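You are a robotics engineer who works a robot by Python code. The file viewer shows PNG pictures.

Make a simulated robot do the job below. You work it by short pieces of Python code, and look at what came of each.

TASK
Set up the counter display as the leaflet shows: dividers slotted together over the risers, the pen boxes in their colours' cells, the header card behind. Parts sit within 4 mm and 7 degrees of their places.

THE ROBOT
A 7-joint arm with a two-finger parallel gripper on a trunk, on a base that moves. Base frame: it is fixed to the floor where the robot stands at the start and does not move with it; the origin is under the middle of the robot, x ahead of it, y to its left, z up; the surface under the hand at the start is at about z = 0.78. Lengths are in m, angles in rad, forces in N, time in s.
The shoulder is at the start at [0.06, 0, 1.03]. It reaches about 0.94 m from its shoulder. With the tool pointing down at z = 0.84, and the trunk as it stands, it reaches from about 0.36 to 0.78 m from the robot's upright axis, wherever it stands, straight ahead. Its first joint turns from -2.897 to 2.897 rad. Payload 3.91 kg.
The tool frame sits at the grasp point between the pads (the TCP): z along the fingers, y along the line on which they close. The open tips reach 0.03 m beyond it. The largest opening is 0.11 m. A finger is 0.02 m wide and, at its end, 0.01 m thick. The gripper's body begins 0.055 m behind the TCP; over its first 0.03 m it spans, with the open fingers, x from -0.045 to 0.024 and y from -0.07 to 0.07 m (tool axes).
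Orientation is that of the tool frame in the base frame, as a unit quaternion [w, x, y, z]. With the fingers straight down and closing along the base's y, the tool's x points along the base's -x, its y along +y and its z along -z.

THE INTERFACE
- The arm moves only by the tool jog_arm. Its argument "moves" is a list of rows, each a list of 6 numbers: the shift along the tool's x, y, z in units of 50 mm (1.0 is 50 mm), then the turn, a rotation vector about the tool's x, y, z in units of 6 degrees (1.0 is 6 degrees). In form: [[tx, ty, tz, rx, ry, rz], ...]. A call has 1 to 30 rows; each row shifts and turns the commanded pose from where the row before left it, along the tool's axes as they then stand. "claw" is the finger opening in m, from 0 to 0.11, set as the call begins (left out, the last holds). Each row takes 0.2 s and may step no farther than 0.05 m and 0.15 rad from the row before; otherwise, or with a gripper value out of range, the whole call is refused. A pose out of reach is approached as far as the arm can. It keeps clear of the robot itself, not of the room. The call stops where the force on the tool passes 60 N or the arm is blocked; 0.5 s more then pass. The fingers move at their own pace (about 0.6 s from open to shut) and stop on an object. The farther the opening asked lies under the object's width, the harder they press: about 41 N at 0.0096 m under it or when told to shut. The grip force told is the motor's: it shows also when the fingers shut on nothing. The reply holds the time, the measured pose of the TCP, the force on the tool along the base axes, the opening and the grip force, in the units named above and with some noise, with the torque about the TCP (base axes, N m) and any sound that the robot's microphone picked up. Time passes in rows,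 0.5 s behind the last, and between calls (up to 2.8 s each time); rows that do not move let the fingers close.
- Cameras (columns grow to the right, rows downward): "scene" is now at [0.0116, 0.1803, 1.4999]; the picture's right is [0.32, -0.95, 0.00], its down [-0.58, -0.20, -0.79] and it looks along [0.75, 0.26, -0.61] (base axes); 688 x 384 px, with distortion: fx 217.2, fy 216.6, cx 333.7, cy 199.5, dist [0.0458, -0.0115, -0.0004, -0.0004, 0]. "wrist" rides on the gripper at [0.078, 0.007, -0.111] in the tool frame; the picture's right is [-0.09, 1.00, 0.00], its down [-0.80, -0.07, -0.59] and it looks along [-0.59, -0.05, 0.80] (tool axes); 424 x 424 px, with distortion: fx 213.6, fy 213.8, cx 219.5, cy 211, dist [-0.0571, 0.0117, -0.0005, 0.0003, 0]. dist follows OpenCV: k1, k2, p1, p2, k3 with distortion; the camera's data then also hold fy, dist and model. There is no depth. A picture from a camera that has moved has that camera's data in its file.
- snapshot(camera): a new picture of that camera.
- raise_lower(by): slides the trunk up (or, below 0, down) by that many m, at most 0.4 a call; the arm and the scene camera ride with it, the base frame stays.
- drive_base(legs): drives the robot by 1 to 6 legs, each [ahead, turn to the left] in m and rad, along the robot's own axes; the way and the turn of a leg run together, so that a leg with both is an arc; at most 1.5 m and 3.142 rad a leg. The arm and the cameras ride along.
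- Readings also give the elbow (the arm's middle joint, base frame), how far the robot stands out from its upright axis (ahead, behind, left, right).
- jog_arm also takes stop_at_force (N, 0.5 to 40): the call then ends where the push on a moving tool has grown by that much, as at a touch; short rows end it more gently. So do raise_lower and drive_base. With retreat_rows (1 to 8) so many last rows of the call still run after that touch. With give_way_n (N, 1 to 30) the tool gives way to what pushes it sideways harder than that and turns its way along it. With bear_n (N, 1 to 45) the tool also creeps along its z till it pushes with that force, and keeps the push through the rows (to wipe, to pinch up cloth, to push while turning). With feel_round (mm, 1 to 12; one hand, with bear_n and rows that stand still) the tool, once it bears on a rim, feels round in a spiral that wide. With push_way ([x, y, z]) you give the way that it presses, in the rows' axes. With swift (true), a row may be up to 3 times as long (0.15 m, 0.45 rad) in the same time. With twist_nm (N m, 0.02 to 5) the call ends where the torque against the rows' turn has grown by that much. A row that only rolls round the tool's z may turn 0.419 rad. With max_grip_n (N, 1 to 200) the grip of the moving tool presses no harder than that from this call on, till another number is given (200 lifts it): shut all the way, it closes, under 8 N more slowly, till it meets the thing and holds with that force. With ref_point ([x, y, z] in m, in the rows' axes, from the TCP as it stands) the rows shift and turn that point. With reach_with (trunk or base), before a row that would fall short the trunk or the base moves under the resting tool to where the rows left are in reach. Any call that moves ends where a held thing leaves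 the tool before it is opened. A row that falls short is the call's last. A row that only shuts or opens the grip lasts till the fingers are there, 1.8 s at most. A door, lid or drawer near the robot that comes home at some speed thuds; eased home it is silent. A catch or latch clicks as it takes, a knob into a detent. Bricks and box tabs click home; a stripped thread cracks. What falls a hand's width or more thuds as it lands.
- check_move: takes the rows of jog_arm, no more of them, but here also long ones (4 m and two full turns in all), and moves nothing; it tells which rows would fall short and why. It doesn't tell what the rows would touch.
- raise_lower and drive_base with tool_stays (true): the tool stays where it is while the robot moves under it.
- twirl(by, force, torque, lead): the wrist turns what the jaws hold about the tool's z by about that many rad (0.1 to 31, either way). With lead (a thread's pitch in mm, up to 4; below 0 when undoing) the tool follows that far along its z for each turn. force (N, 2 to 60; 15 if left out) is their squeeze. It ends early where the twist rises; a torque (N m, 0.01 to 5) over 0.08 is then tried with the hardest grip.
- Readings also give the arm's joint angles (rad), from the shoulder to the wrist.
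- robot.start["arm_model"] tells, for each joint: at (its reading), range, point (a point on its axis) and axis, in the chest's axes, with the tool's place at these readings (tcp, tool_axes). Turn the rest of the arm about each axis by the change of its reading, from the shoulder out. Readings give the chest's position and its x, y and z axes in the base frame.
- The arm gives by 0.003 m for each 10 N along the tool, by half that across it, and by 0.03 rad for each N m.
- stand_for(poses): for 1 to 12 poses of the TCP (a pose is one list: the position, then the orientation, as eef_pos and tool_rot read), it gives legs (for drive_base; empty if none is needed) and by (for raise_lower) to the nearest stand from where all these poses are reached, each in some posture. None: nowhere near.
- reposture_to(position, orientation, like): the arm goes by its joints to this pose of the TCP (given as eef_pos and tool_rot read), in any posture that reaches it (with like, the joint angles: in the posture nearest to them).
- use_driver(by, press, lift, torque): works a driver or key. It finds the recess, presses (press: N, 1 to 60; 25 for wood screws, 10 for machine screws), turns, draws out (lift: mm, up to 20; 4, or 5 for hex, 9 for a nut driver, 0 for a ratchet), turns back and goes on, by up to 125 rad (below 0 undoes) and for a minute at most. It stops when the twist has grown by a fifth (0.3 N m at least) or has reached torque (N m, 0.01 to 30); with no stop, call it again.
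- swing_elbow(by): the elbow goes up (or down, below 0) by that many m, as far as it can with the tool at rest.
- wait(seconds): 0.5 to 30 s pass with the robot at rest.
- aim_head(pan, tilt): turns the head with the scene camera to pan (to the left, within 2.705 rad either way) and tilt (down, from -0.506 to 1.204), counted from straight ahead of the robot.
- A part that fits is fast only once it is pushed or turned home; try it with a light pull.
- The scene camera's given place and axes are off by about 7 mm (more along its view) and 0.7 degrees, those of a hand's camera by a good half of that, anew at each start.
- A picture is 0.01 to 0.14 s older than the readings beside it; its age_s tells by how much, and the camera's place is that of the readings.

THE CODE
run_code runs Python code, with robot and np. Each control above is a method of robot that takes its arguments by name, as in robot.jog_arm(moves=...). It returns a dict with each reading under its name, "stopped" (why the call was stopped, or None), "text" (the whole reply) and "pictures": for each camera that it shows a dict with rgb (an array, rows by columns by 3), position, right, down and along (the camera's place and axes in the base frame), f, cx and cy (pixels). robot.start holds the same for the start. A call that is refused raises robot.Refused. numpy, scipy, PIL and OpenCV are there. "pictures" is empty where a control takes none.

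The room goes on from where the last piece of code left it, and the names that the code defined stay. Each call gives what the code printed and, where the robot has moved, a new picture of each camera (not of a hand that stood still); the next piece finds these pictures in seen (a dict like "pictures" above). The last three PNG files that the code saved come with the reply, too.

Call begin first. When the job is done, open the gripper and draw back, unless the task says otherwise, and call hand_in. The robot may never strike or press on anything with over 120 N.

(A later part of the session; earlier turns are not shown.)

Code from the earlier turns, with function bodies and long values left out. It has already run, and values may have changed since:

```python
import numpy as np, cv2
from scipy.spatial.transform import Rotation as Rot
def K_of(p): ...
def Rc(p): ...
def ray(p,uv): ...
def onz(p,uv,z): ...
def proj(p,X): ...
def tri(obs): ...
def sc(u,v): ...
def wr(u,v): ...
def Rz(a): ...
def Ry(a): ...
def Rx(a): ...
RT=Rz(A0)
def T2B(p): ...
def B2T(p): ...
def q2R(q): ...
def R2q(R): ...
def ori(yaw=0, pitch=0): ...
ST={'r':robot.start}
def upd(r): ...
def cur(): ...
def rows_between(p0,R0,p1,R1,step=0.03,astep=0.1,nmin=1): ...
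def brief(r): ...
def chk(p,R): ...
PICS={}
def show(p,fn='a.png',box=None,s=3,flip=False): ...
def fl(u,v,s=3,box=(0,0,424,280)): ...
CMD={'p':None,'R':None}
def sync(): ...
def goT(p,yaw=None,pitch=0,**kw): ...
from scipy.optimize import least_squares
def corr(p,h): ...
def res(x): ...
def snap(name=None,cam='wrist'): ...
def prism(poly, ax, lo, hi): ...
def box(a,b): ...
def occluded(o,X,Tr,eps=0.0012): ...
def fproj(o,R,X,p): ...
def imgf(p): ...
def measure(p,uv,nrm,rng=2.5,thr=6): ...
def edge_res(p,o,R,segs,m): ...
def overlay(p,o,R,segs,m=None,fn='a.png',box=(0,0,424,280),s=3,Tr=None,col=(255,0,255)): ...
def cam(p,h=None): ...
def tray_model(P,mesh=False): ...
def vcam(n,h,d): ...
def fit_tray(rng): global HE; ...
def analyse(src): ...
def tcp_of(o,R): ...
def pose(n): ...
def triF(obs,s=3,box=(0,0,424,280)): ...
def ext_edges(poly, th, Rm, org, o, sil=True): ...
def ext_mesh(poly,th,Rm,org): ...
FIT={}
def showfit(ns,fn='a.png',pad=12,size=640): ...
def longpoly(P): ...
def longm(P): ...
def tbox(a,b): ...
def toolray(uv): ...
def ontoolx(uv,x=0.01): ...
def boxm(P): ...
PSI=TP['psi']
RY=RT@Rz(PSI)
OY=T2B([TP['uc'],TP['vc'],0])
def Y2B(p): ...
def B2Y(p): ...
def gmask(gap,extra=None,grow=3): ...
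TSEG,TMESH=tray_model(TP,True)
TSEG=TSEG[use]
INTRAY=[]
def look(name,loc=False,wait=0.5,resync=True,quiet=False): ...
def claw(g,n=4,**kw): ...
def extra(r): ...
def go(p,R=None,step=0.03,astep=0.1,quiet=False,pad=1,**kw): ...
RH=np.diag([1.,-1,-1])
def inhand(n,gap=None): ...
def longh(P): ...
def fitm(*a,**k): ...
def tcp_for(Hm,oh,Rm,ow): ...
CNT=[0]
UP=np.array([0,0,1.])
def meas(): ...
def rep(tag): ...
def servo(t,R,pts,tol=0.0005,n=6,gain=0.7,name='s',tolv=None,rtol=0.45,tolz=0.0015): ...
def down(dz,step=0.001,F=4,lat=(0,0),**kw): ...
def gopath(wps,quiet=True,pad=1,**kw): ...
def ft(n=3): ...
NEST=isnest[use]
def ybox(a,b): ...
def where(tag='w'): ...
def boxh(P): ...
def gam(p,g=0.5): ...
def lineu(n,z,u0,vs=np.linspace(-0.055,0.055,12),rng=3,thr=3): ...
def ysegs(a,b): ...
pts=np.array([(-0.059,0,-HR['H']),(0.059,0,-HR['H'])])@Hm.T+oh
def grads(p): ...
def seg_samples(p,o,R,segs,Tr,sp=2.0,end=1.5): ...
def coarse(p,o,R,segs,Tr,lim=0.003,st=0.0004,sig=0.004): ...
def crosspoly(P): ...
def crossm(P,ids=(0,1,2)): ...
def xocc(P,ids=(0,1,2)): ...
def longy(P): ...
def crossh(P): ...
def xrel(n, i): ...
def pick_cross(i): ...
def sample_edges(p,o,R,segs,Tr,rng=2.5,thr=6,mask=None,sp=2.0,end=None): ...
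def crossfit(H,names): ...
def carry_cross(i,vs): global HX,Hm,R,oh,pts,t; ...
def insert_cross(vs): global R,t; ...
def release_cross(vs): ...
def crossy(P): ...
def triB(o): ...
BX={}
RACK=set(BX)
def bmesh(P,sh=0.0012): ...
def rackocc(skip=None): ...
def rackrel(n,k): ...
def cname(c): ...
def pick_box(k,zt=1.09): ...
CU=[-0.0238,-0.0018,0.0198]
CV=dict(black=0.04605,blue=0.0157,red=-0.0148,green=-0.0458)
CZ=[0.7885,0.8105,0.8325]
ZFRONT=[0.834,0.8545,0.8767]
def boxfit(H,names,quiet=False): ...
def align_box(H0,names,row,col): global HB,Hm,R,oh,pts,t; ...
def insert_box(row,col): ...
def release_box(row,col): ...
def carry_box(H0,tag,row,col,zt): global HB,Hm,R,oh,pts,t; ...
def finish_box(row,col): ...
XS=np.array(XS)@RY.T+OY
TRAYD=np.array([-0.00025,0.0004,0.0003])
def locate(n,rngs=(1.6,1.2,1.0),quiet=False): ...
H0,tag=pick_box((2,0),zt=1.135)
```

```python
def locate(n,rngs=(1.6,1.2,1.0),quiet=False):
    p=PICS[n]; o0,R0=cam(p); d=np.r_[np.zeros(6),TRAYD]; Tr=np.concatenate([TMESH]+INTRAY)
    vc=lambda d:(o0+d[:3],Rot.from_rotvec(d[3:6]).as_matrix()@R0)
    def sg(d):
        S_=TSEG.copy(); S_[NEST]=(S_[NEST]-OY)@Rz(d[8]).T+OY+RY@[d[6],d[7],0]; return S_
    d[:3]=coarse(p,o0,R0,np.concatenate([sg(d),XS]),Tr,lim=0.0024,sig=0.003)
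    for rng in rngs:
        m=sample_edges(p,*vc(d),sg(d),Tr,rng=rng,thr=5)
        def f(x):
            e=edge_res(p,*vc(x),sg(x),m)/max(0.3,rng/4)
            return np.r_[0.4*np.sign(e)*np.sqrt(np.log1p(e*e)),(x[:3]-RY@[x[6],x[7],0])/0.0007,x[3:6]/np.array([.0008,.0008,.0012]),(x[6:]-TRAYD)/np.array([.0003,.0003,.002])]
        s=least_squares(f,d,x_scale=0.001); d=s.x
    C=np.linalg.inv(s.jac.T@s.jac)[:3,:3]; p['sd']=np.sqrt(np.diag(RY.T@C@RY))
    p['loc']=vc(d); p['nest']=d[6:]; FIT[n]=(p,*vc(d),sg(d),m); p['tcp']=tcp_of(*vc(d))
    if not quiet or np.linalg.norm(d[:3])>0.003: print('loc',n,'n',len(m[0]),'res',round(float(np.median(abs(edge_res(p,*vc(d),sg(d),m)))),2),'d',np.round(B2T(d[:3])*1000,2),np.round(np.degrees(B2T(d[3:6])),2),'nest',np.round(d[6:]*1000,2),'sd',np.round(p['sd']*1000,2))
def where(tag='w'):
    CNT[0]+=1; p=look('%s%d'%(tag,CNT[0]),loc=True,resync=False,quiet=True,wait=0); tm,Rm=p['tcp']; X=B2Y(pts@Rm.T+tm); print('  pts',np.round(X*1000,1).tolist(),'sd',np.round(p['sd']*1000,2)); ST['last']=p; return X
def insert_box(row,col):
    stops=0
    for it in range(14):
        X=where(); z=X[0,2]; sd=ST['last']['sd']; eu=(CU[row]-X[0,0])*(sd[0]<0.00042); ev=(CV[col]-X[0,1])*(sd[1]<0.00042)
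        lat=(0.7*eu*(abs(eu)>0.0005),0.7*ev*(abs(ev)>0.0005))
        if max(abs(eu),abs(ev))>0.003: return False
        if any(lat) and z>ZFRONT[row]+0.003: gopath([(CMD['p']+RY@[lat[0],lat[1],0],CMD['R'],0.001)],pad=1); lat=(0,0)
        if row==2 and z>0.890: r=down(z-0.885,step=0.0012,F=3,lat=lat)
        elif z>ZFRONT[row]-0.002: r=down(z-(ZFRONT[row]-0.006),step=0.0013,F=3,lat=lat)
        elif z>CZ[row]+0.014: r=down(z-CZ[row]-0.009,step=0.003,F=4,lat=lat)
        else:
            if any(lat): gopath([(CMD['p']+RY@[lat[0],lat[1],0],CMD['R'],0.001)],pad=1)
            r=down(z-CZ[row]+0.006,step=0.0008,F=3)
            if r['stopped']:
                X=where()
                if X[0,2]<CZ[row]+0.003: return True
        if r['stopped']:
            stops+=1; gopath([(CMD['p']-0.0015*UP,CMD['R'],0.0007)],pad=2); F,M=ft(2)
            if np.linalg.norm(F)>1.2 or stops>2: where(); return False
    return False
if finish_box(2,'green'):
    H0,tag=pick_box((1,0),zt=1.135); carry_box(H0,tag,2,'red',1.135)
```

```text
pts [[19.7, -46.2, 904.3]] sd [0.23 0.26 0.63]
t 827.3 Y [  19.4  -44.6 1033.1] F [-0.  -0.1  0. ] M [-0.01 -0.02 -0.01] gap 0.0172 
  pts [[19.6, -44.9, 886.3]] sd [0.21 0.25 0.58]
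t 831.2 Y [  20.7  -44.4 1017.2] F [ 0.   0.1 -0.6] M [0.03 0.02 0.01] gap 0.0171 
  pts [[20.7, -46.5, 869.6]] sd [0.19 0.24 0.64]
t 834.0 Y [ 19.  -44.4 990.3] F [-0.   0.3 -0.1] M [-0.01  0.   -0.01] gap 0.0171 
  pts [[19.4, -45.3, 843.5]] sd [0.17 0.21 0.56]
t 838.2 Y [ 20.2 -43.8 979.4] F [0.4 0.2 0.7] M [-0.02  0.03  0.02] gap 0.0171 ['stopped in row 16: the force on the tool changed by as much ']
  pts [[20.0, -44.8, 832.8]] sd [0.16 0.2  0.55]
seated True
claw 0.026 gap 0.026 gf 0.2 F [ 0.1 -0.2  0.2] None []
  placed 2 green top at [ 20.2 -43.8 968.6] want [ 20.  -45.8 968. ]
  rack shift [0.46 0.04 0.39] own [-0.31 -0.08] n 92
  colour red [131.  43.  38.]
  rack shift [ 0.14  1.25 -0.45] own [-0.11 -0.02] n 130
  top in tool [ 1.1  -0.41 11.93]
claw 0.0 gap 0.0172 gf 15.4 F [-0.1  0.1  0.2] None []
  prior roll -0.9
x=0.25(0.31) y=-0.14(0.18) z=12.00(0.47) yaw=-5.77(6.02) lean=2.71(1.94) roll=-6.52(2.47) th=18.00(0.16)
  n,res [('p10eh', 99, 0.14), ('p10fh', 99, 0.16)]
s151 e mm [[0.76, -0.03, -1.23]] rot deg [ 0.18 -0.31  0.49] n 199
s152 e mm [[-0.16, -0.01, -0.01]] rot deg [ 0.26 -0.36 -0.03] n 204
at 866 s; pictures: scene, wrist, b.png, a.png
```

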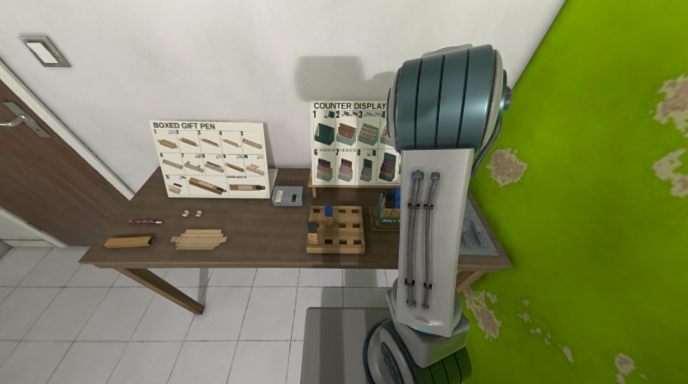

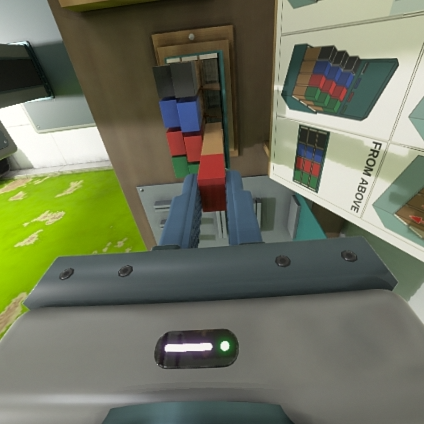

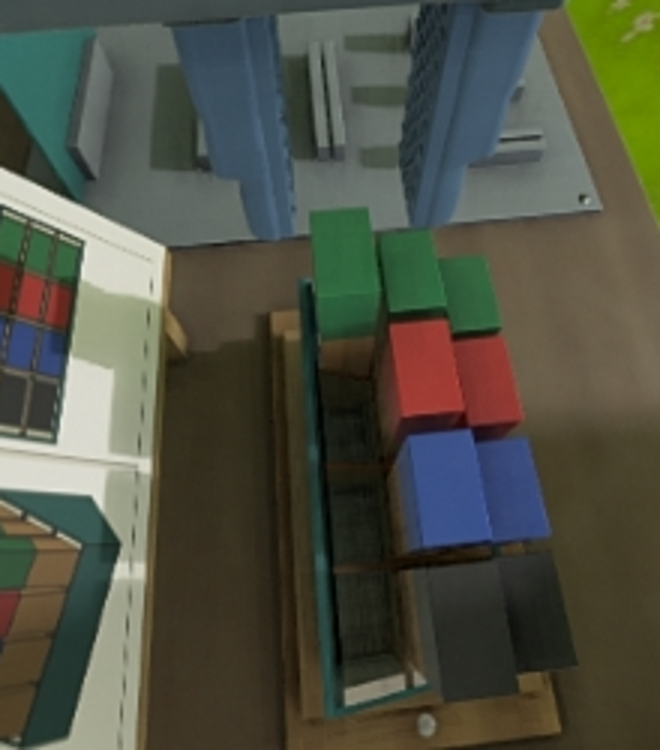

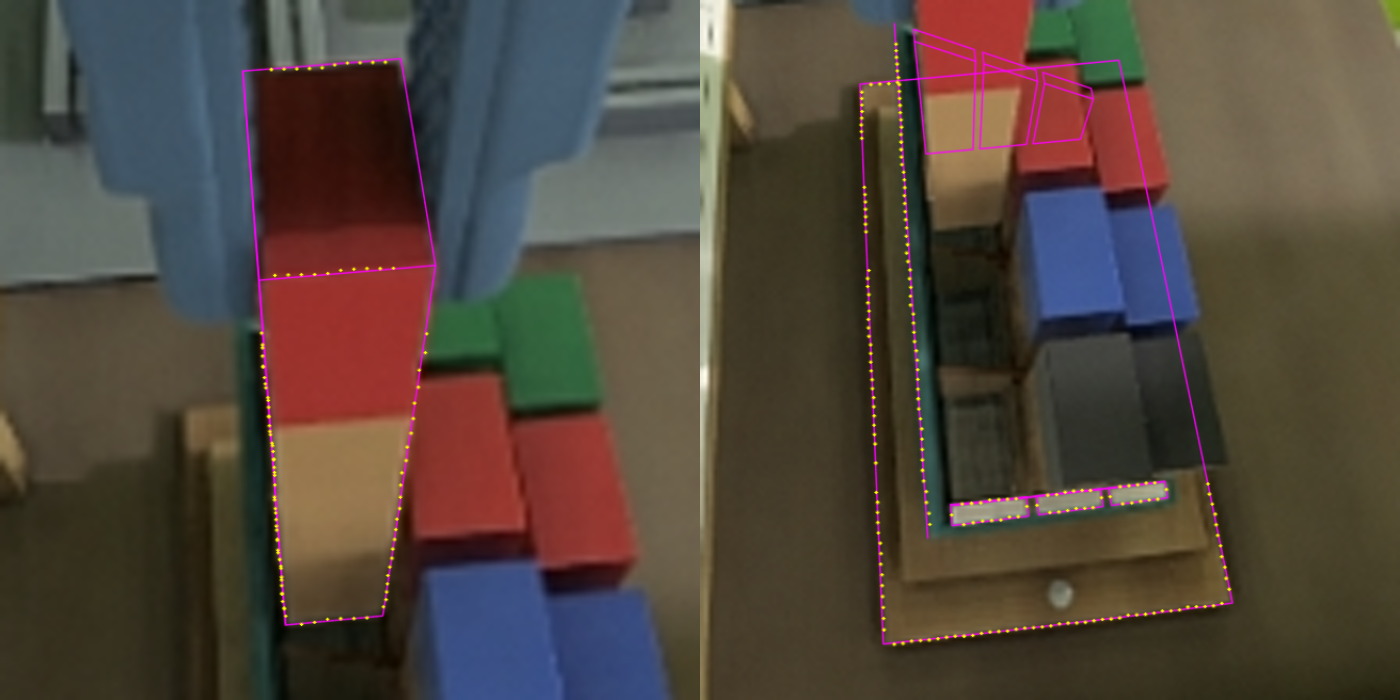

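```python
CV0=dict(CV); CV['red']=-0.0144
if finish_box(2,'red'):
    H0,tag=pick_box((1,1),zt=1.135); carry_box(H0,tag,2,'blue',1.135)
```

```text
pts [[19.8, -14.8, 904.6]] sd [0.24 0.25 0.6 ]
t 870.0 Y [  19.2  -16.9 1030.1] F [-0.2 -0.2 -0.4] M [ 0.01 -0.    0.01] gap 0.0172 
  pts [[20.5, -14.3, 884.4]] sd [0.22 0.23 0.55]
t 873.0 Y [  19.6  -16.4 1018.6] F [ 0.  -0.1 -0.2] M [0.01 0.02 0.  ] gap 0.0172 
  pts [[21.0, -15.3, 871.7]] sd [0.21 0.22 0.54]
t 875.8 Y [ 19.4 -13.8 986.4] F [-0.  -0.1 -0.3] M [ 0.03 -0.01  0.02] gap 0.0172 
  pts [[20.2, -13.5, 842.1]] sd [0.19 0.2  0.52]
t 879.8 Y [ 19.3 -14.2 979.3] F [-0.4  0.3  1.2] M [-0.01  0.05  0.  ] gap 0.0172 ['stopped in row 15: the force on the tool changed by as much ']
  pts [[19.9, -14.0, 832.4]] sd [0.18 0.19 0.52]
seated True
claw 0.026 gap 0.0262 gf 0.0 F [ 0.  -0.2  0.7] None []
  placed 2 red top at [ 20.1 -13.2 969.6] want [ 20.  -14.4 968. ]
  rack shift [-0.14 -0.76  0.04] own [0.07 0.17] n 104
  colour blue [ 45.  64. 121.]
  rack shift [ 0.39 -0.3   0.68] own [ 0.15 -0.24] n 131
  top in tool [-1.56 -1.84 13.84]
  rack shift [1.15 0.93 0.34] own [ 0.07 -0.18] n 129
  top in tool [ 0.53 -0.93 12.41]
claw 0.0 gap 0.0171 gf 13.0 F [-0.1 -0.1  0.1] None []
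  prior roll 2.3
x=-0.13(0.30) y=-0.17(0.19) z=12.61(0.47) yaw=-4.52(6.62) lean=4.71(2.07) roll=0.06(2.41) th=17.86(0.17)
  n,res [('p11eh', 97, 0.13), ('p11fh', 95, 0.17)]
s159 e mm [[-0.61, 0.77, -0.75]] rot deg [ 0.35 -0.11 -0.08] n 168
s160 e mm [[-0.64, 0.05, -0.17]] rot deg [ 0.27 -0.18 -0.15] n 168
s161 e mm [[-0.66, 0.06, -0.16]] rot deg [ 0.27 -0.18 -0.15] n 170
s162 e mm [[0.35, 0.11, -0.85]] rot deg [ 0.21 -0.09 -0.05] n 166
at 908 s; pictures: scene, wrist, b.png, a.png
```

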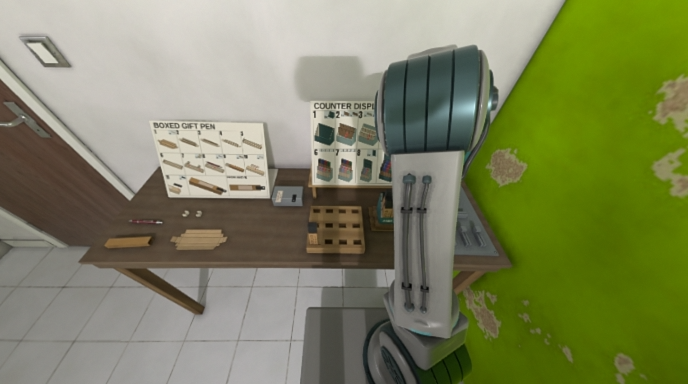

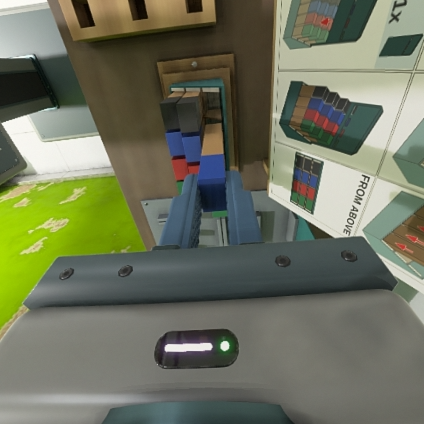

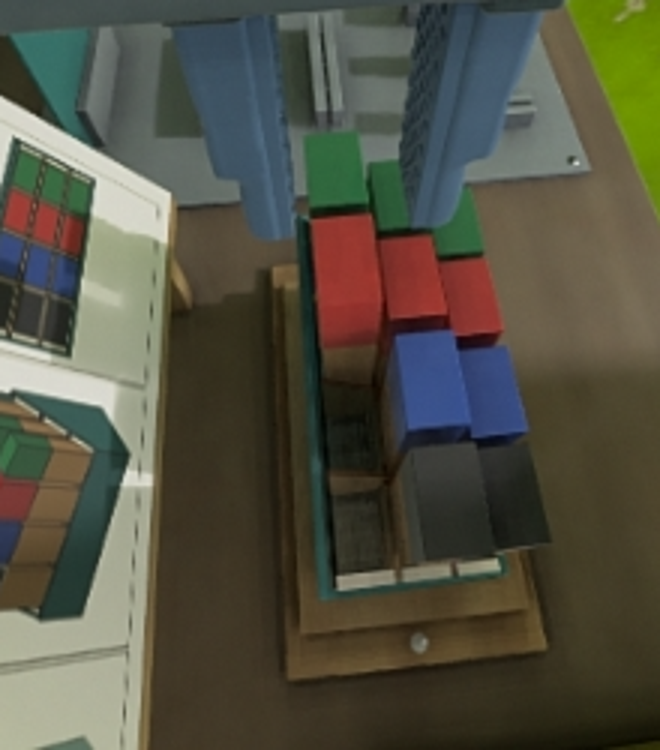

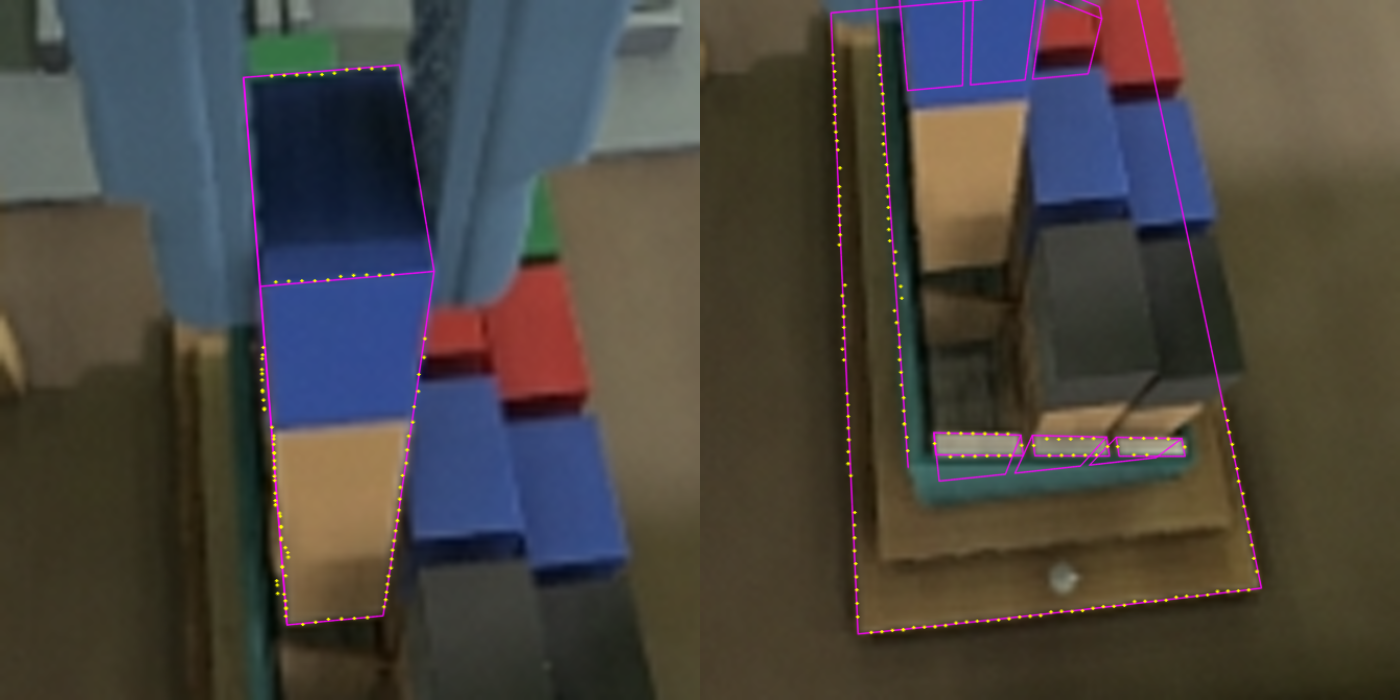

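```python
CV['blue']=0.0160
if finish_box(2,'blue'):
    RK=set(RACK)
    def rackrel(n,k):
        Q=dict(BX[k]);Q['H']=0.10
        o,R=pose(n); a,b=ext_edges(*boxm(Q)[0],o,False); d=-B2T(coarse(PICS[n],o,R,a[b],bmesh(Q))); Q['u']+=d[0];Q['v']+=d[1]
        Q2=fitm(boxm,Q,['u','v','z'],[n],rngs=(1.6,1.2),dpose=False,sil=False,prior=dict(u=0.002,v=0.002,z=0.0007),occ=lambda P:bmesh(P),quiet=True)
        nn=len(FIT[n][4][0]); print('  shift',np.round([(Q2[j]-BX[k][j])*1e3 for j in 'uvz'],2),nn)
        uv=fproj(o,R,T2B([Q2['u'],Q2['v']+0.01325,Q2['z']-0.025])[None],PICS[n])[0]; Q2['rgb']=PICS[n]['rgb'][int(uv[1])-1:int(uv[1])+2,int(uv[0])-2:int(uv[0])+3].mean((0,1)); Q2['n']=nn
        return Q2
    H0,tag=pick_box((0,0),zt=1.135); CV['black']=0.0461; carry_box(H0,tag,2,'black',1.135)
```

```text
pts [[20.3, 15.8, 903.7]] sd [0.26 0.29 0.61]
t 912.3 Y [  19.3   14.8 1032.4] F [ 0.1 -0.1 -0.4] M [-0.01  0.01  0.04] gap 0.0171 
  pts [[20.5, 16.0, 884.5]] sd [0.25 0.26 0.59]
t 915.3 Y [  19.5   14.9 1017.3] F [-0.  -0.1 -0.6] M [-0.01 -0.04 -0.01] gap 0.0171 
  pts [[20.8, 16.4, 870.3]] sd [0.23 0.25 0.57]
t 918.1 Y [ 18.3  14.8 989.5] F [-0.3  0.1  0. ] M [-0.    0.02  0.01] gap 0.0171 
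  pts [[19.5, 15.8, 843.1]] sd [0.22 0.23 0.53]
t 922.2 Y [ 18.9  14.5 980.7] F [-0.5 -0.7  0. ] M [ 0.    0.   -0.02] gap 0.0171 ['stopped in row 15: the force on the tool changed by as much ']
  pts [[19.8, 15.3, 832.4]] sd [0.2  0.22 0.52]
seated True
claw 0.026 gap 0.0258 gf 0.0 F [ 0.2 -0.2  0. ] None []
  placed 2 blue top at [ 20.1  16.4 970. ] want [ 20.  16. 968.]
  shift [0.67 1.57 0.22] 95
  colour black [47. 47. 44.]
  shift [0.33 0.64 0.48] 127
  top in tool [ 0.75 -0.11 10.23]
  shift [0.72 1.15 0.5 ] 132
  top in tool [-1.    0.26 11.71]
claw 0.0 gap 0.0169 gf 15.0 F [-0.   0.1  0.4] None []
  prior roll 5.0
x=-1.41(0.31) y=0.07(0.21) z=11.91(0.53) yaw=-7.37(9.41) lean=3.01(2.41) roll=1.81(2.45) th=17.96(0.18)
  n,res [('p00eh', 71, 0.18), ('p00fh', 72, 0.17)]
s169 e mm [[0.7, 0.24, 0.05]] rot deg [ 0.11 -0.26 -0.24] n 136
s170 e mm [[-0.42, 0.56, 0.26]] rot deg [-0.03 -0.26 -0.19] n 133
at 951 s; pictures: scene, wrist, b.png, a.png
```

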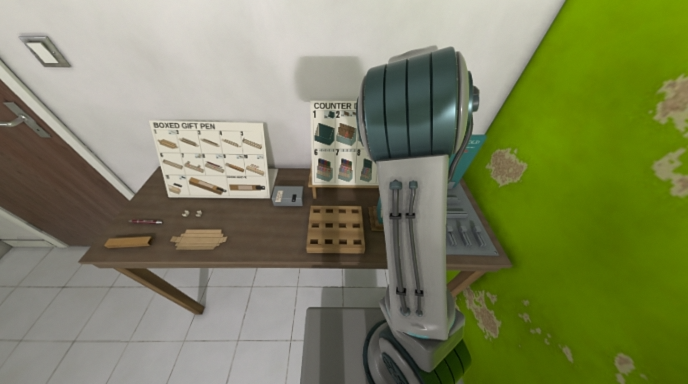

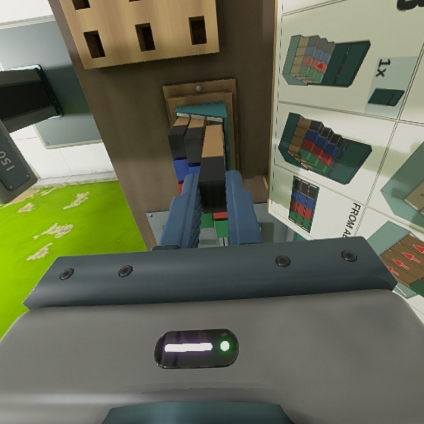

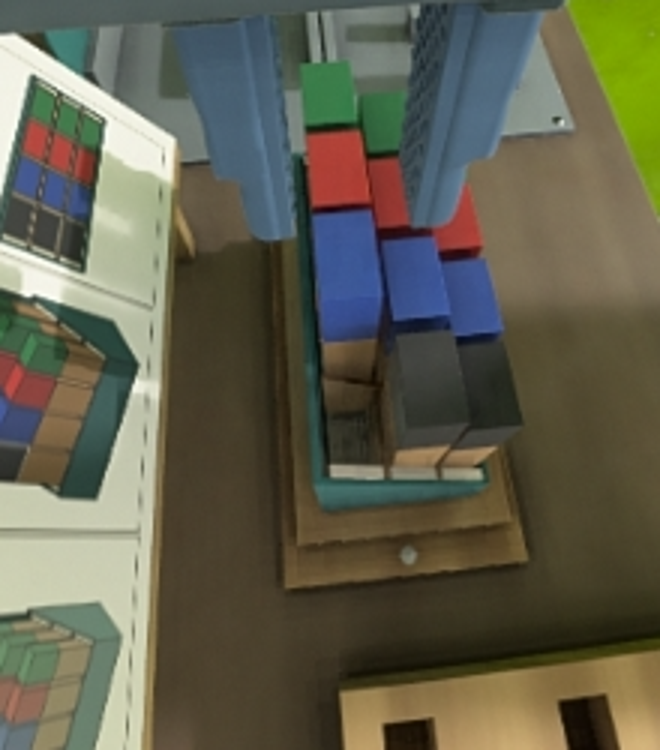

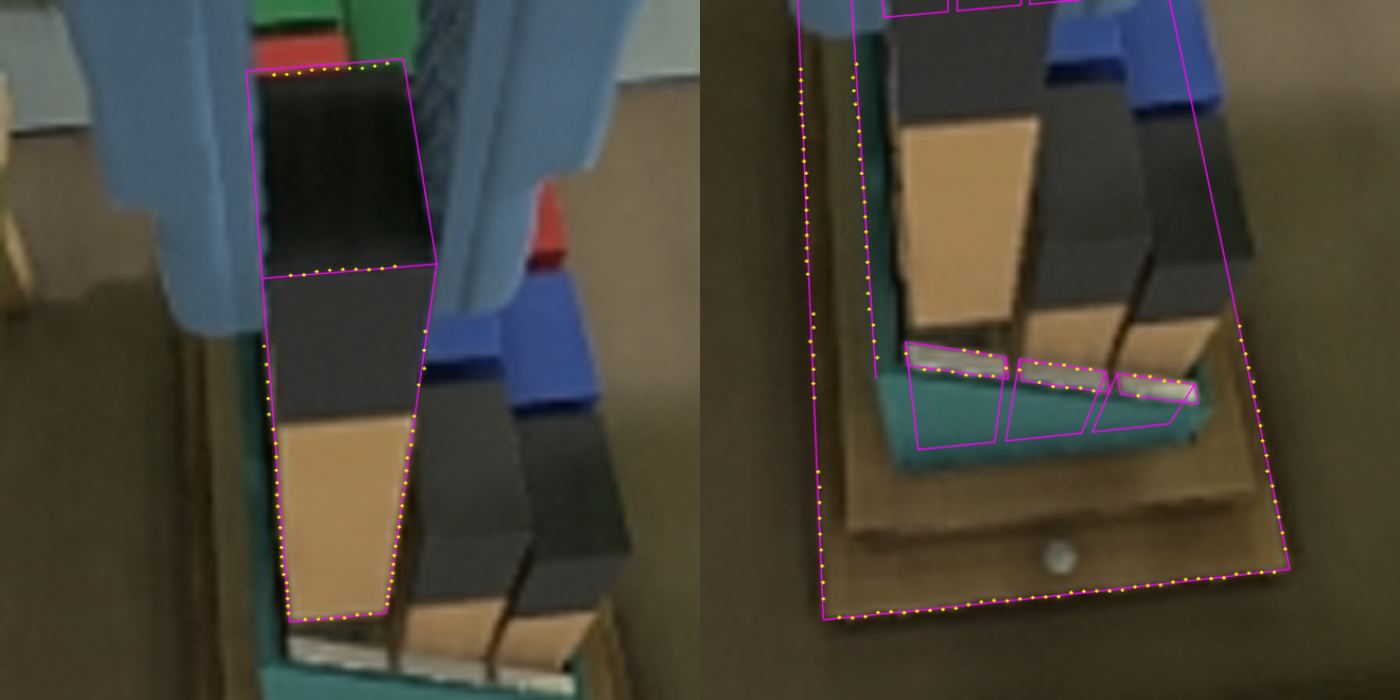

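```python
if finish_box(2,'black'):
    claw(0.08)
    gopath([(Y2B([0.0215,-0.03,1.03]),ori(-np.pi/2+PSI),0.02)],pad=2)
    p=look('h2',loc=True)
    overlay(gam(p),*pose('h2'),ysegs((0.0301,-0.0645,0.8986),(0.0329,0.0645)),None,'a.png',(155,30,265,200),7)
    goT([0.66,-0.24,1.06],quiet=True,claw=0.11)
    goT([0.68,-0.25,1.06],PSI,0.6,quiet=True); p=look('h3'); show(p,'c.png',flip=True,box=(0,0,424,280))
```

```text
pts [[19.6, 46.7, 904.9]] sd [0.3  0.32 0.61]
t 955.3 Y [  17.6   47.3 1031.2] F [ 0.2 -0.1 -0.6] M [-0.   -0.01  0.  ] gap 0.0169 
  pts [[19.7, 45.9, 884.5]] sd [0.29 0.33 0.59]
t 958.3 Y [  18.3   47.  1017.3] F [ 0.3  0.2 -0.3] M [ 0.04  0.01 -0.02] gap 0.0169 
  pts [[20.0, 46.6, 870.3]] sd [0.28 0.32 0.57]
t 961.1 Y [ 18.3  46.8 989. ] F [ 0.1 -0.1 -0.4] M [ 0.   -0.02  0.03] gap 0.0169 
  pts [[19.6, 45.6, 842.1]] sd [0.28 0.3  0.54]
t 964.2 Y [ 18.1  46.  980.5] F [0.2 1.  1.1] M [-0.04  0.02  0.01] gap 0.0169 ['stopped in row 13: the force on the tool changed by as much ']
  pts [[19.7, 46.3, 835.2]] sd [0.26 0.3  0.53]
seated True
claw 0.026 gap 0.026 gf 0.0 F [ 0. -0.  0.] None []
  placed 2 black top at [ 19.6  46.2 969.1] want [ 20.   46.1 968. ]
claw 0.08 gap 0.0795 gf 0.0 F [-0.1  0.  -0.1] None []
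loc h2 n 202 res 0.14 d [0.47 0.11 0.51] [-0.01 -0.04  0.02] nest [-0.62  0.4  -0.06] sd [0.22 0.42 0.59]
look h2 T [ 653.9  -56.8 1030. ] Y [  21.5  -30.  1030. ] vs cmd [ 0. -0.  0.] [0.28 0.2  0.14] F [-0.31, 0.14, -0.28]
look h3 T [ 679.8 -251.6 1060.9] Y [  46.3 -225.  1060.9] vs cmd [-0.2 -1.6  0.9] [-0.15 -0.34 -0.05] F [-0.29, 0.08, -0.07]
at 978 s; pictures: scene, wrist, b.png, a.png, c.png
```

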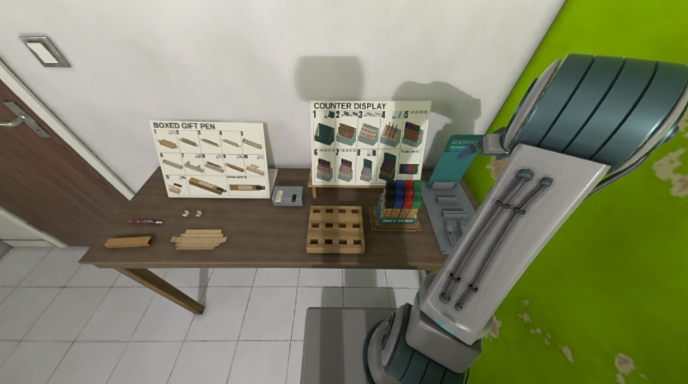

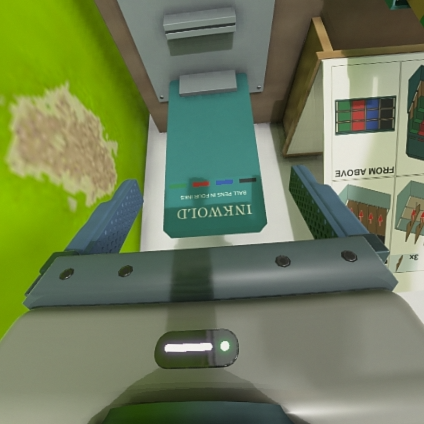

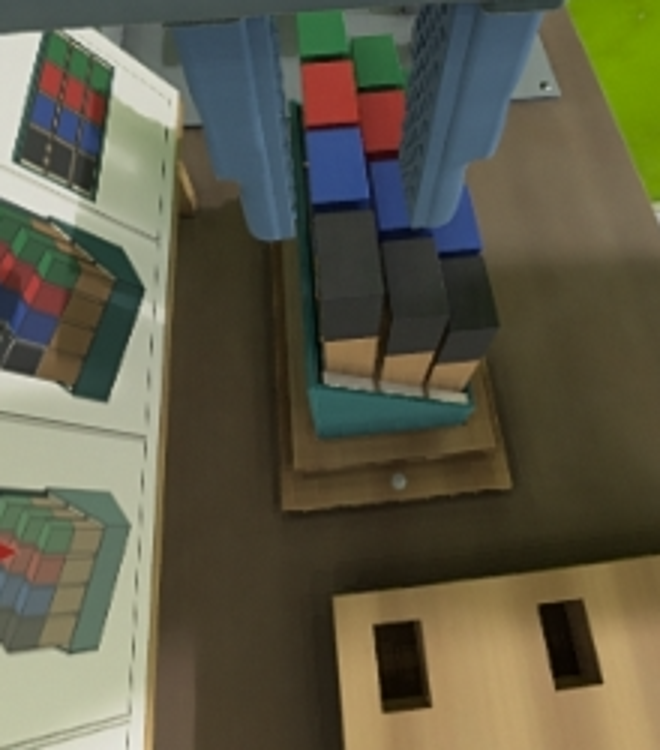

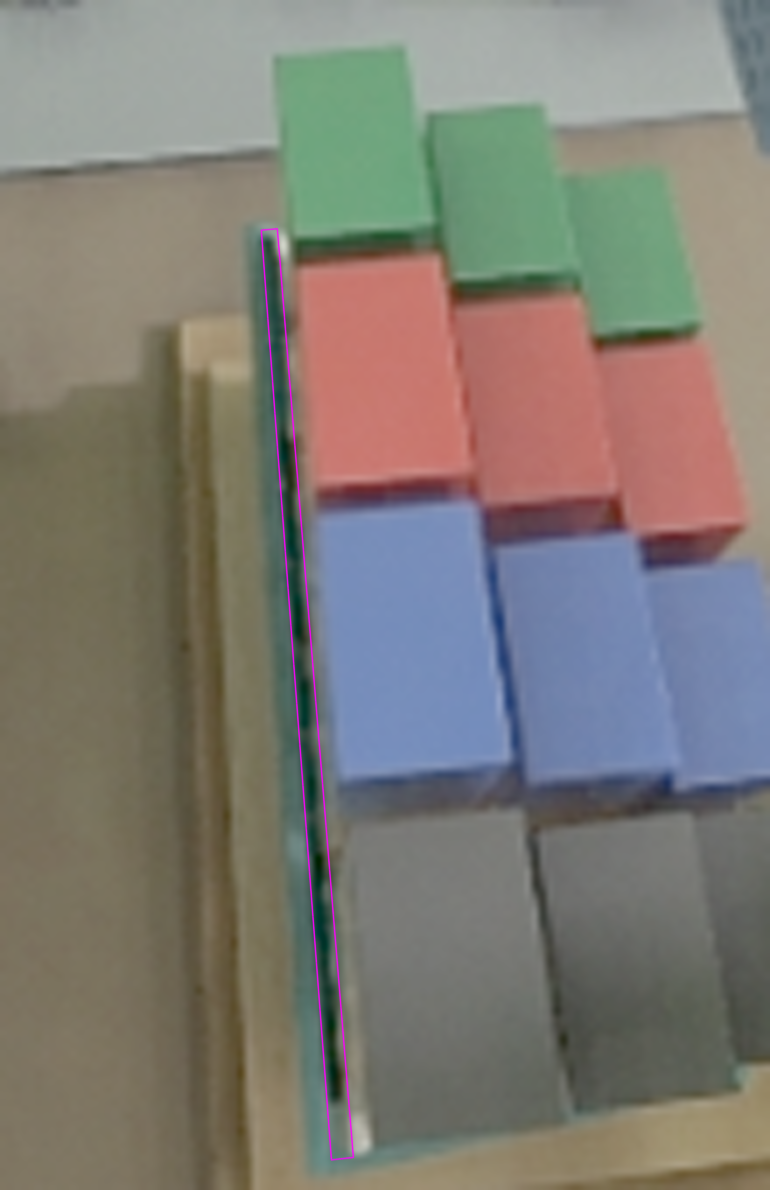

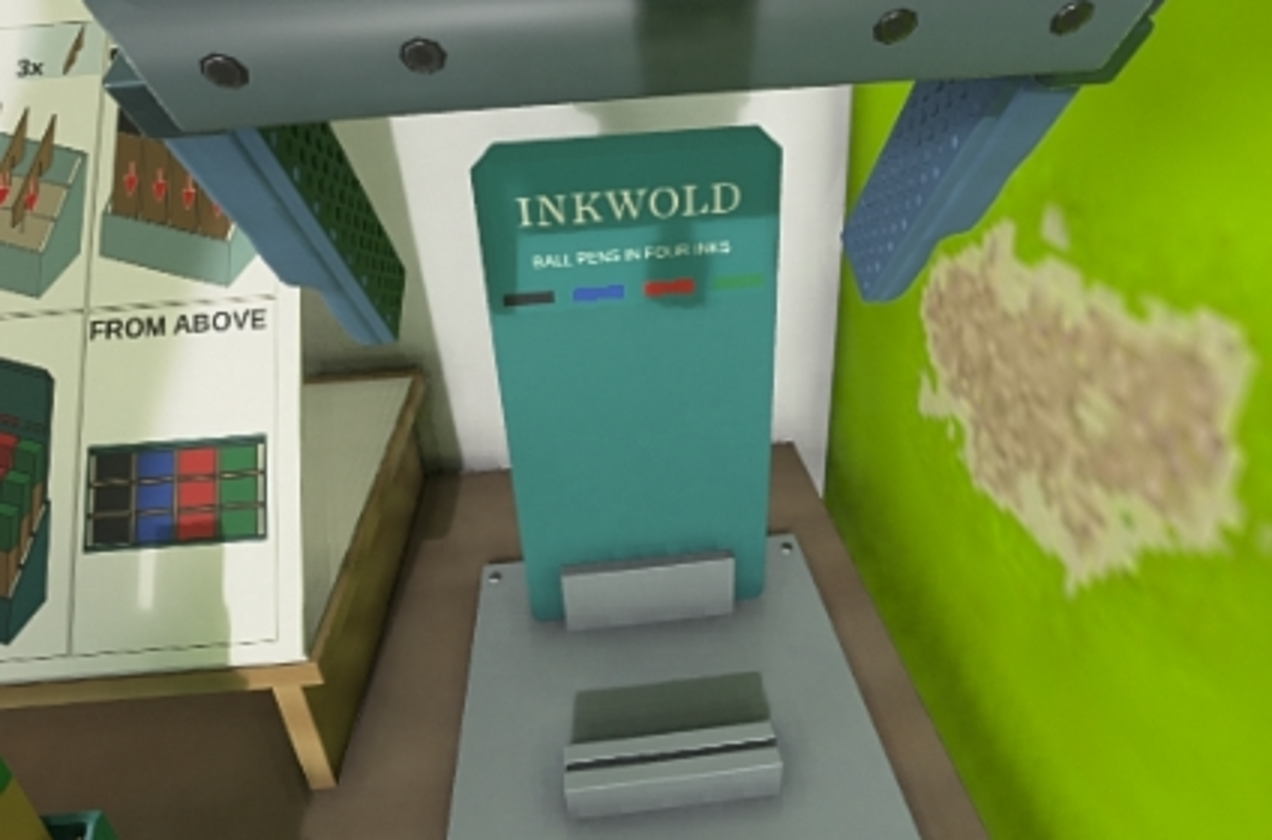

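```python
p=look('h4')
show(p,'a.png',s=2,flip=True)
s=robot.snapshot(camera='scene')['pictures']['scene']; show(s,'b.png',s=2)
print(ST['r']['text'])
```

```text
look h4 T [ 679.7 -251.6 1060.9] Y [  46.2 -225.  1060.9] vs cmd [-0.1  0.  -0. ] [ 0.    0.   -0.02] F [0.06, -0.01, 0.29]
t: 978.2
eef_pos: [0.7258, 0.0219, 1.0622]
tool_rot: [0.293, -0.186, 0.936, 0.056]
ft_force: [0.6, -0.4, 0.3]
mean force: [0.06, -0.01, 0.29]
ft_torque: [-0.01, 0.02, 0.0]
finger_gap: 0.1096
gripper_force: 0.1
joint angles: [0.485, 0.374, -0.251, 1.723, 0.754, 0.703, -1.194]
elbow: [0.3148, 0.0893, 1.3695]
trunk travel left (down, up): [-0.473, 0.137]
robot x, y, heading: [0.0857, 0.0932, 0.399]
stands out: [0.586, 0.255, 0.258, 0.383]
chest position: [0.0877, 0.0921, 1.0292]
chest axes: [[0.9213, 0.3887, 0.0], [-0.3887, 0.9213, 0.0], [0.0001, 0.0, 1.0]]
head pan, tilt: [-0.002, 0.85]
at 978 s; pictures: scene, wrist, a.png, b.png
```

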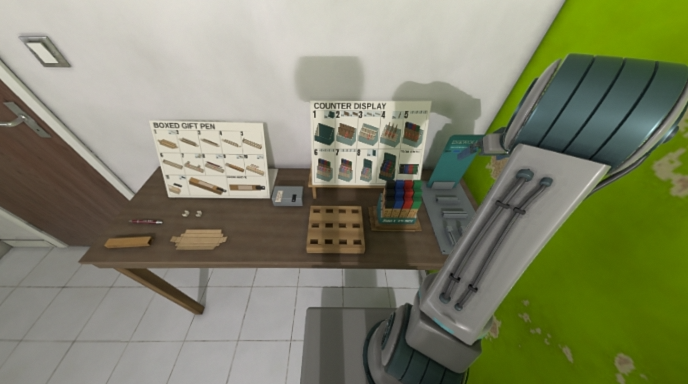

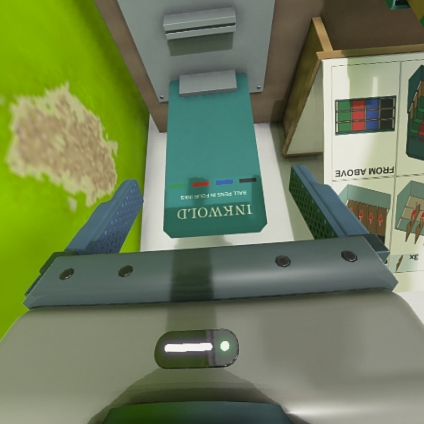

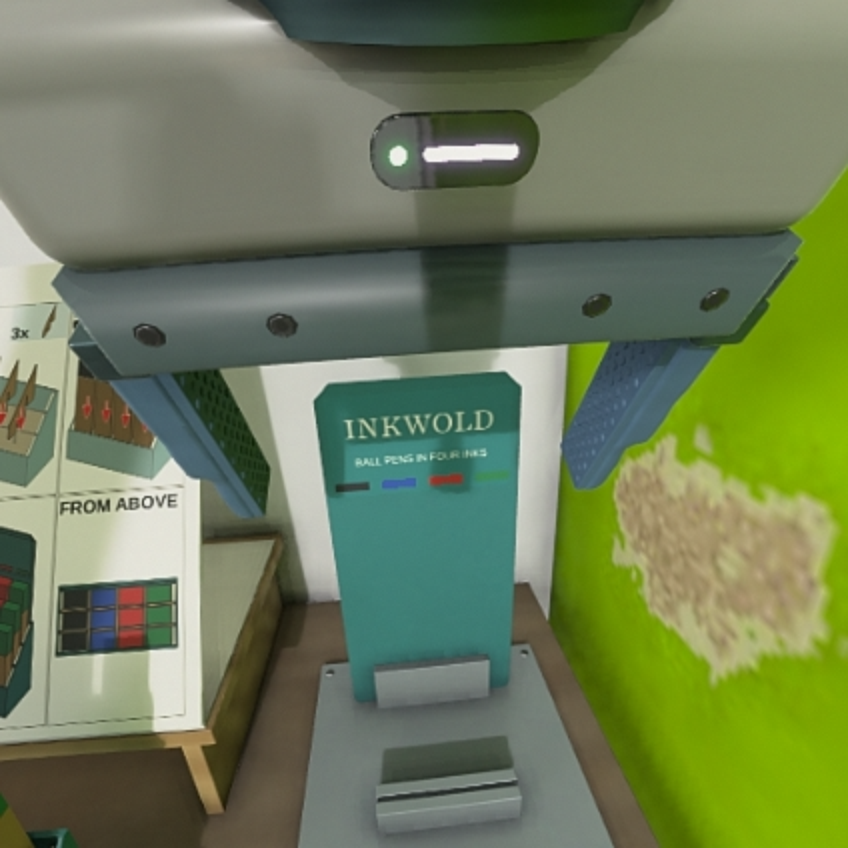

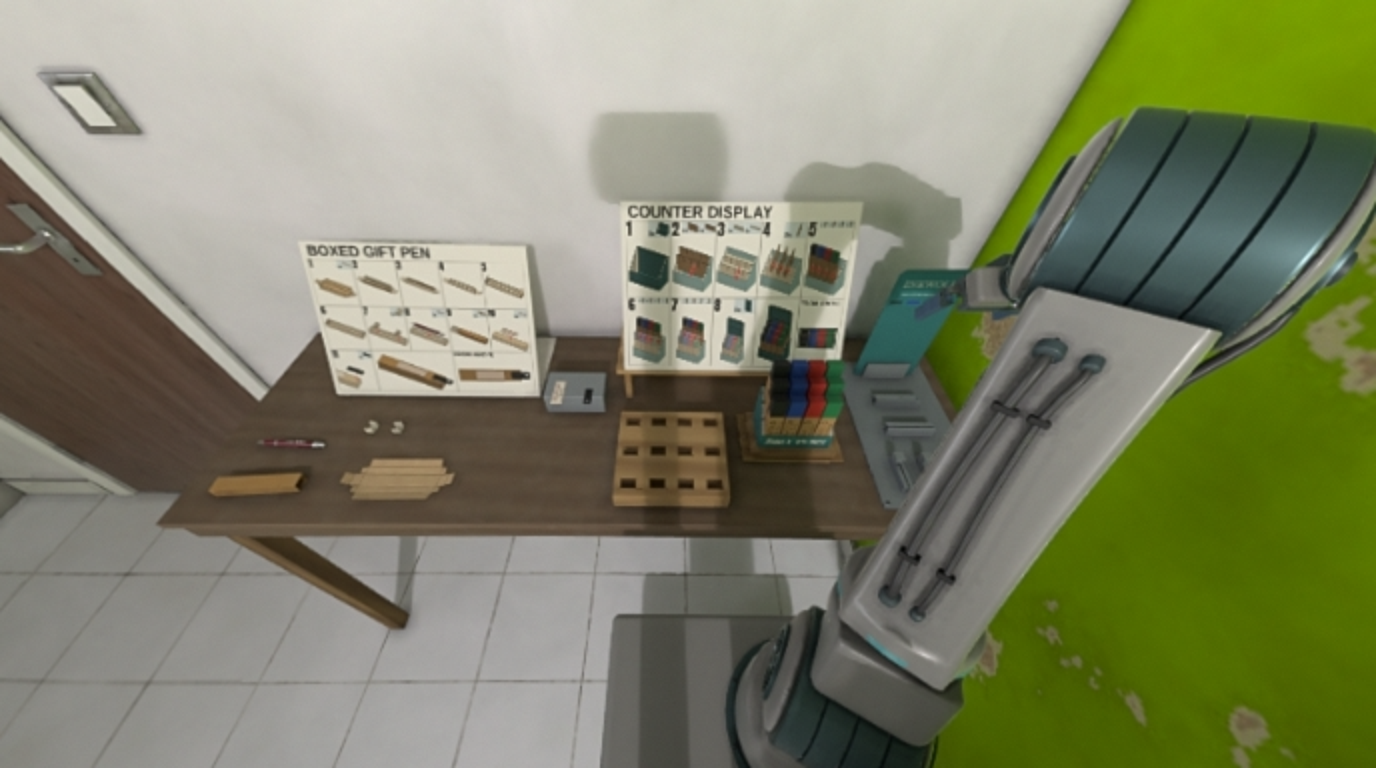

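```python
def hpoly(P):
    w=P['w'];H=P['H'];c=P['c'];cb=P['cb']
    return [(-w+cb,-H),(w-cb,-H),(w,-H+cb),(w,-c),(w-c,0),(-w+c,0),(-w,-c),(-w,-H+cb)]
def headm(P): return [(hpoly(P),P['th'],RT@Rz(np.pi/2+P['yaw'])@Rx(P.get('lean',0))@Ry(P.get('roll',0)),T2B([P['u'],P['v'],P['z']]))]
def headh(P): return [(hpoly(P),P['th'],RH@Rz(P['yaw'])@Rx(P['lean'])@Ry(P['roll']),np.array([P['x'],P['y'],P['z']]))]
# intersect rays with plane u=0.809
def rayu(n,uv,u=0.809,s=2):
    o,R=pose(n); p=PICS[n]; x=(424*s-uv[0])/s-0.5; y=(424*s-uv[1])/s-0.5
    K=np.array([[213.6,0,219.5],[0,213.8,211],[0,0,1]]); d=cv2.undistortPoints(np.array([[[x,y]]],float),K,np.array([-0.0571,0.0117,-0.0005,0.0003,0]))[0,0]
    D=B2T(R@np.r_[d,1]); O=B2T(o); return O+D*(u-O[0])/D[0]
for uv in [(330,384),(506,372),(315,402),(522,388),(356,700),(508,684)]: print(np.round(rayu('h4',uv)*1000,1))
```

```text
[ 809.  -207.9 1050.3]
[ 809.  -315.9 1049.9]
[ 809.  -197.5 1039.8]
[ 809.  -326.2 1039. ]
[ 809.  -196.9  786.6]
[ 809.  -323.3  786.9]
at 978 s; pictures: none, as the robot has not moved
```

```python
P0=dict(u=0.810,v=-0.2615,z=1.050,yaw=0,lean=0,roll=0,w=0.0638,H=0.264,c=0.010,cb=0.003,th=0.002)
PHd=fitm(headm,P0,['u','v','z','yaw','lean','roll','w','H','c'],['h3','h4','L1','L4','d2','d3','g1','g4','g6','g8'],rngs=(4,3,2,1.3),prior=dict(u=.005,lean=.02,yaw=.02,roll=.01))
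showfit(['h4','L1','d2','g4'])
```

```text
u=805.40(0.41) v=-261.56(0.28) z=1050.78(0.26) yaw=19.94(2.32) lean=-9.29(1.36) roll=-3.63(1.00) w=63.66(0.13) H=262.33(0.58) c=9.72(0.42)
  n,res [('h3', 207, 0.12), ('h4', 205, 0.12), ('L1', 162, 0.15), ('L4', 128, 0.13), ('d2', 114, 0.15), ('d3', 146, 0.06), ('g1', 70, 0.06), ('g4', 72, 0.08), ('g6', 82, 0.14), ('g8', 100, 0.08)]
at 978 s; pictures: a.png
```

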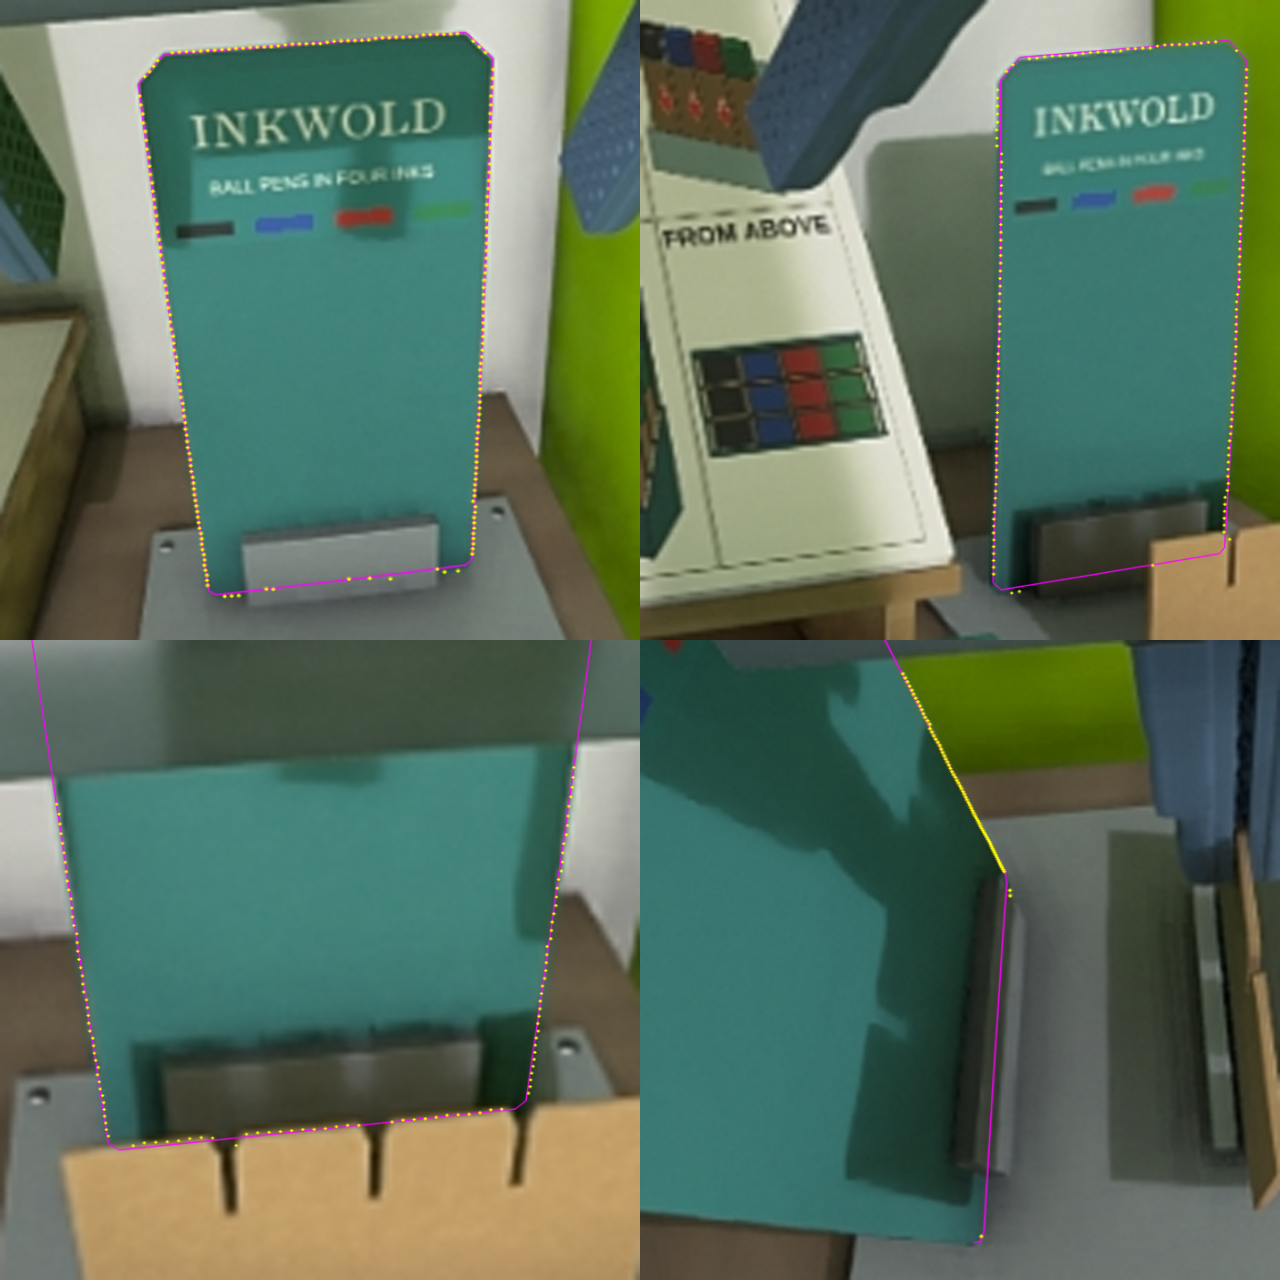

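```python
Rg=ori(-np.pi/2+0.015,0)
for nm,p in [('above',T2B([0.8054,-0.2616,1.12])),('grip',T2B([0.8054,-0.2616,1.05])),('lift',T2B([0.8054,-0.2616,1.13])),('over',Y2B([0.0315,0,1.25])),('mouth',Y2B([0.0315,0,1.165])),('seat',Y2B([0.0315,0,1.052]))]:
    print(nm,chk(p,Rg)); print()
q=Rot.from_matrix(Rg).as_quat(); q=[q[3],*q[:3]]
poses=[list(map(float,np.r_[p,q])) for p in [T2B([0.8054,-0.2616,1.14]),T2B([0.8054,-0.2616,1.05]),Y2B([0.0315,0,1.25]),Y2B([0.0315,0,1.052])]]
print(robot.stand_for(poses=poses)['text'])
```

```text
above would fall short: row 6 (row 6: the arm is stretched; short by 0.016 m and 0.192 rad; the last pose is in reach with the trunk moved by 0.1 m; with reach_with the robot looks for a place from which the rows are in reach)

grip would fall short: row 6 (row 6: the arm is stretched; short by 0.003 m and 0.017 rad; the last pose is in reach with the trunk moved by 0.05 m; with reach_with the robot looks for a place from which the rows are in reach)

lift would fall short: row 6 (row 6: the arm is stretched; short by 0.019 m and 0.209 rad; the last pose is in reach with the trunk moved by 0.1 m; with reach_with the robot looks for a place from which the rows are in reach)

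over every row is in reach

mouth every row is in reach

seat every row is in reach

legs: [[0.0, -0.464], [0.1677, 0.0], [0.0, 0.464]]
by: 0.1
at 978 s; pictures: scene, wrist
```

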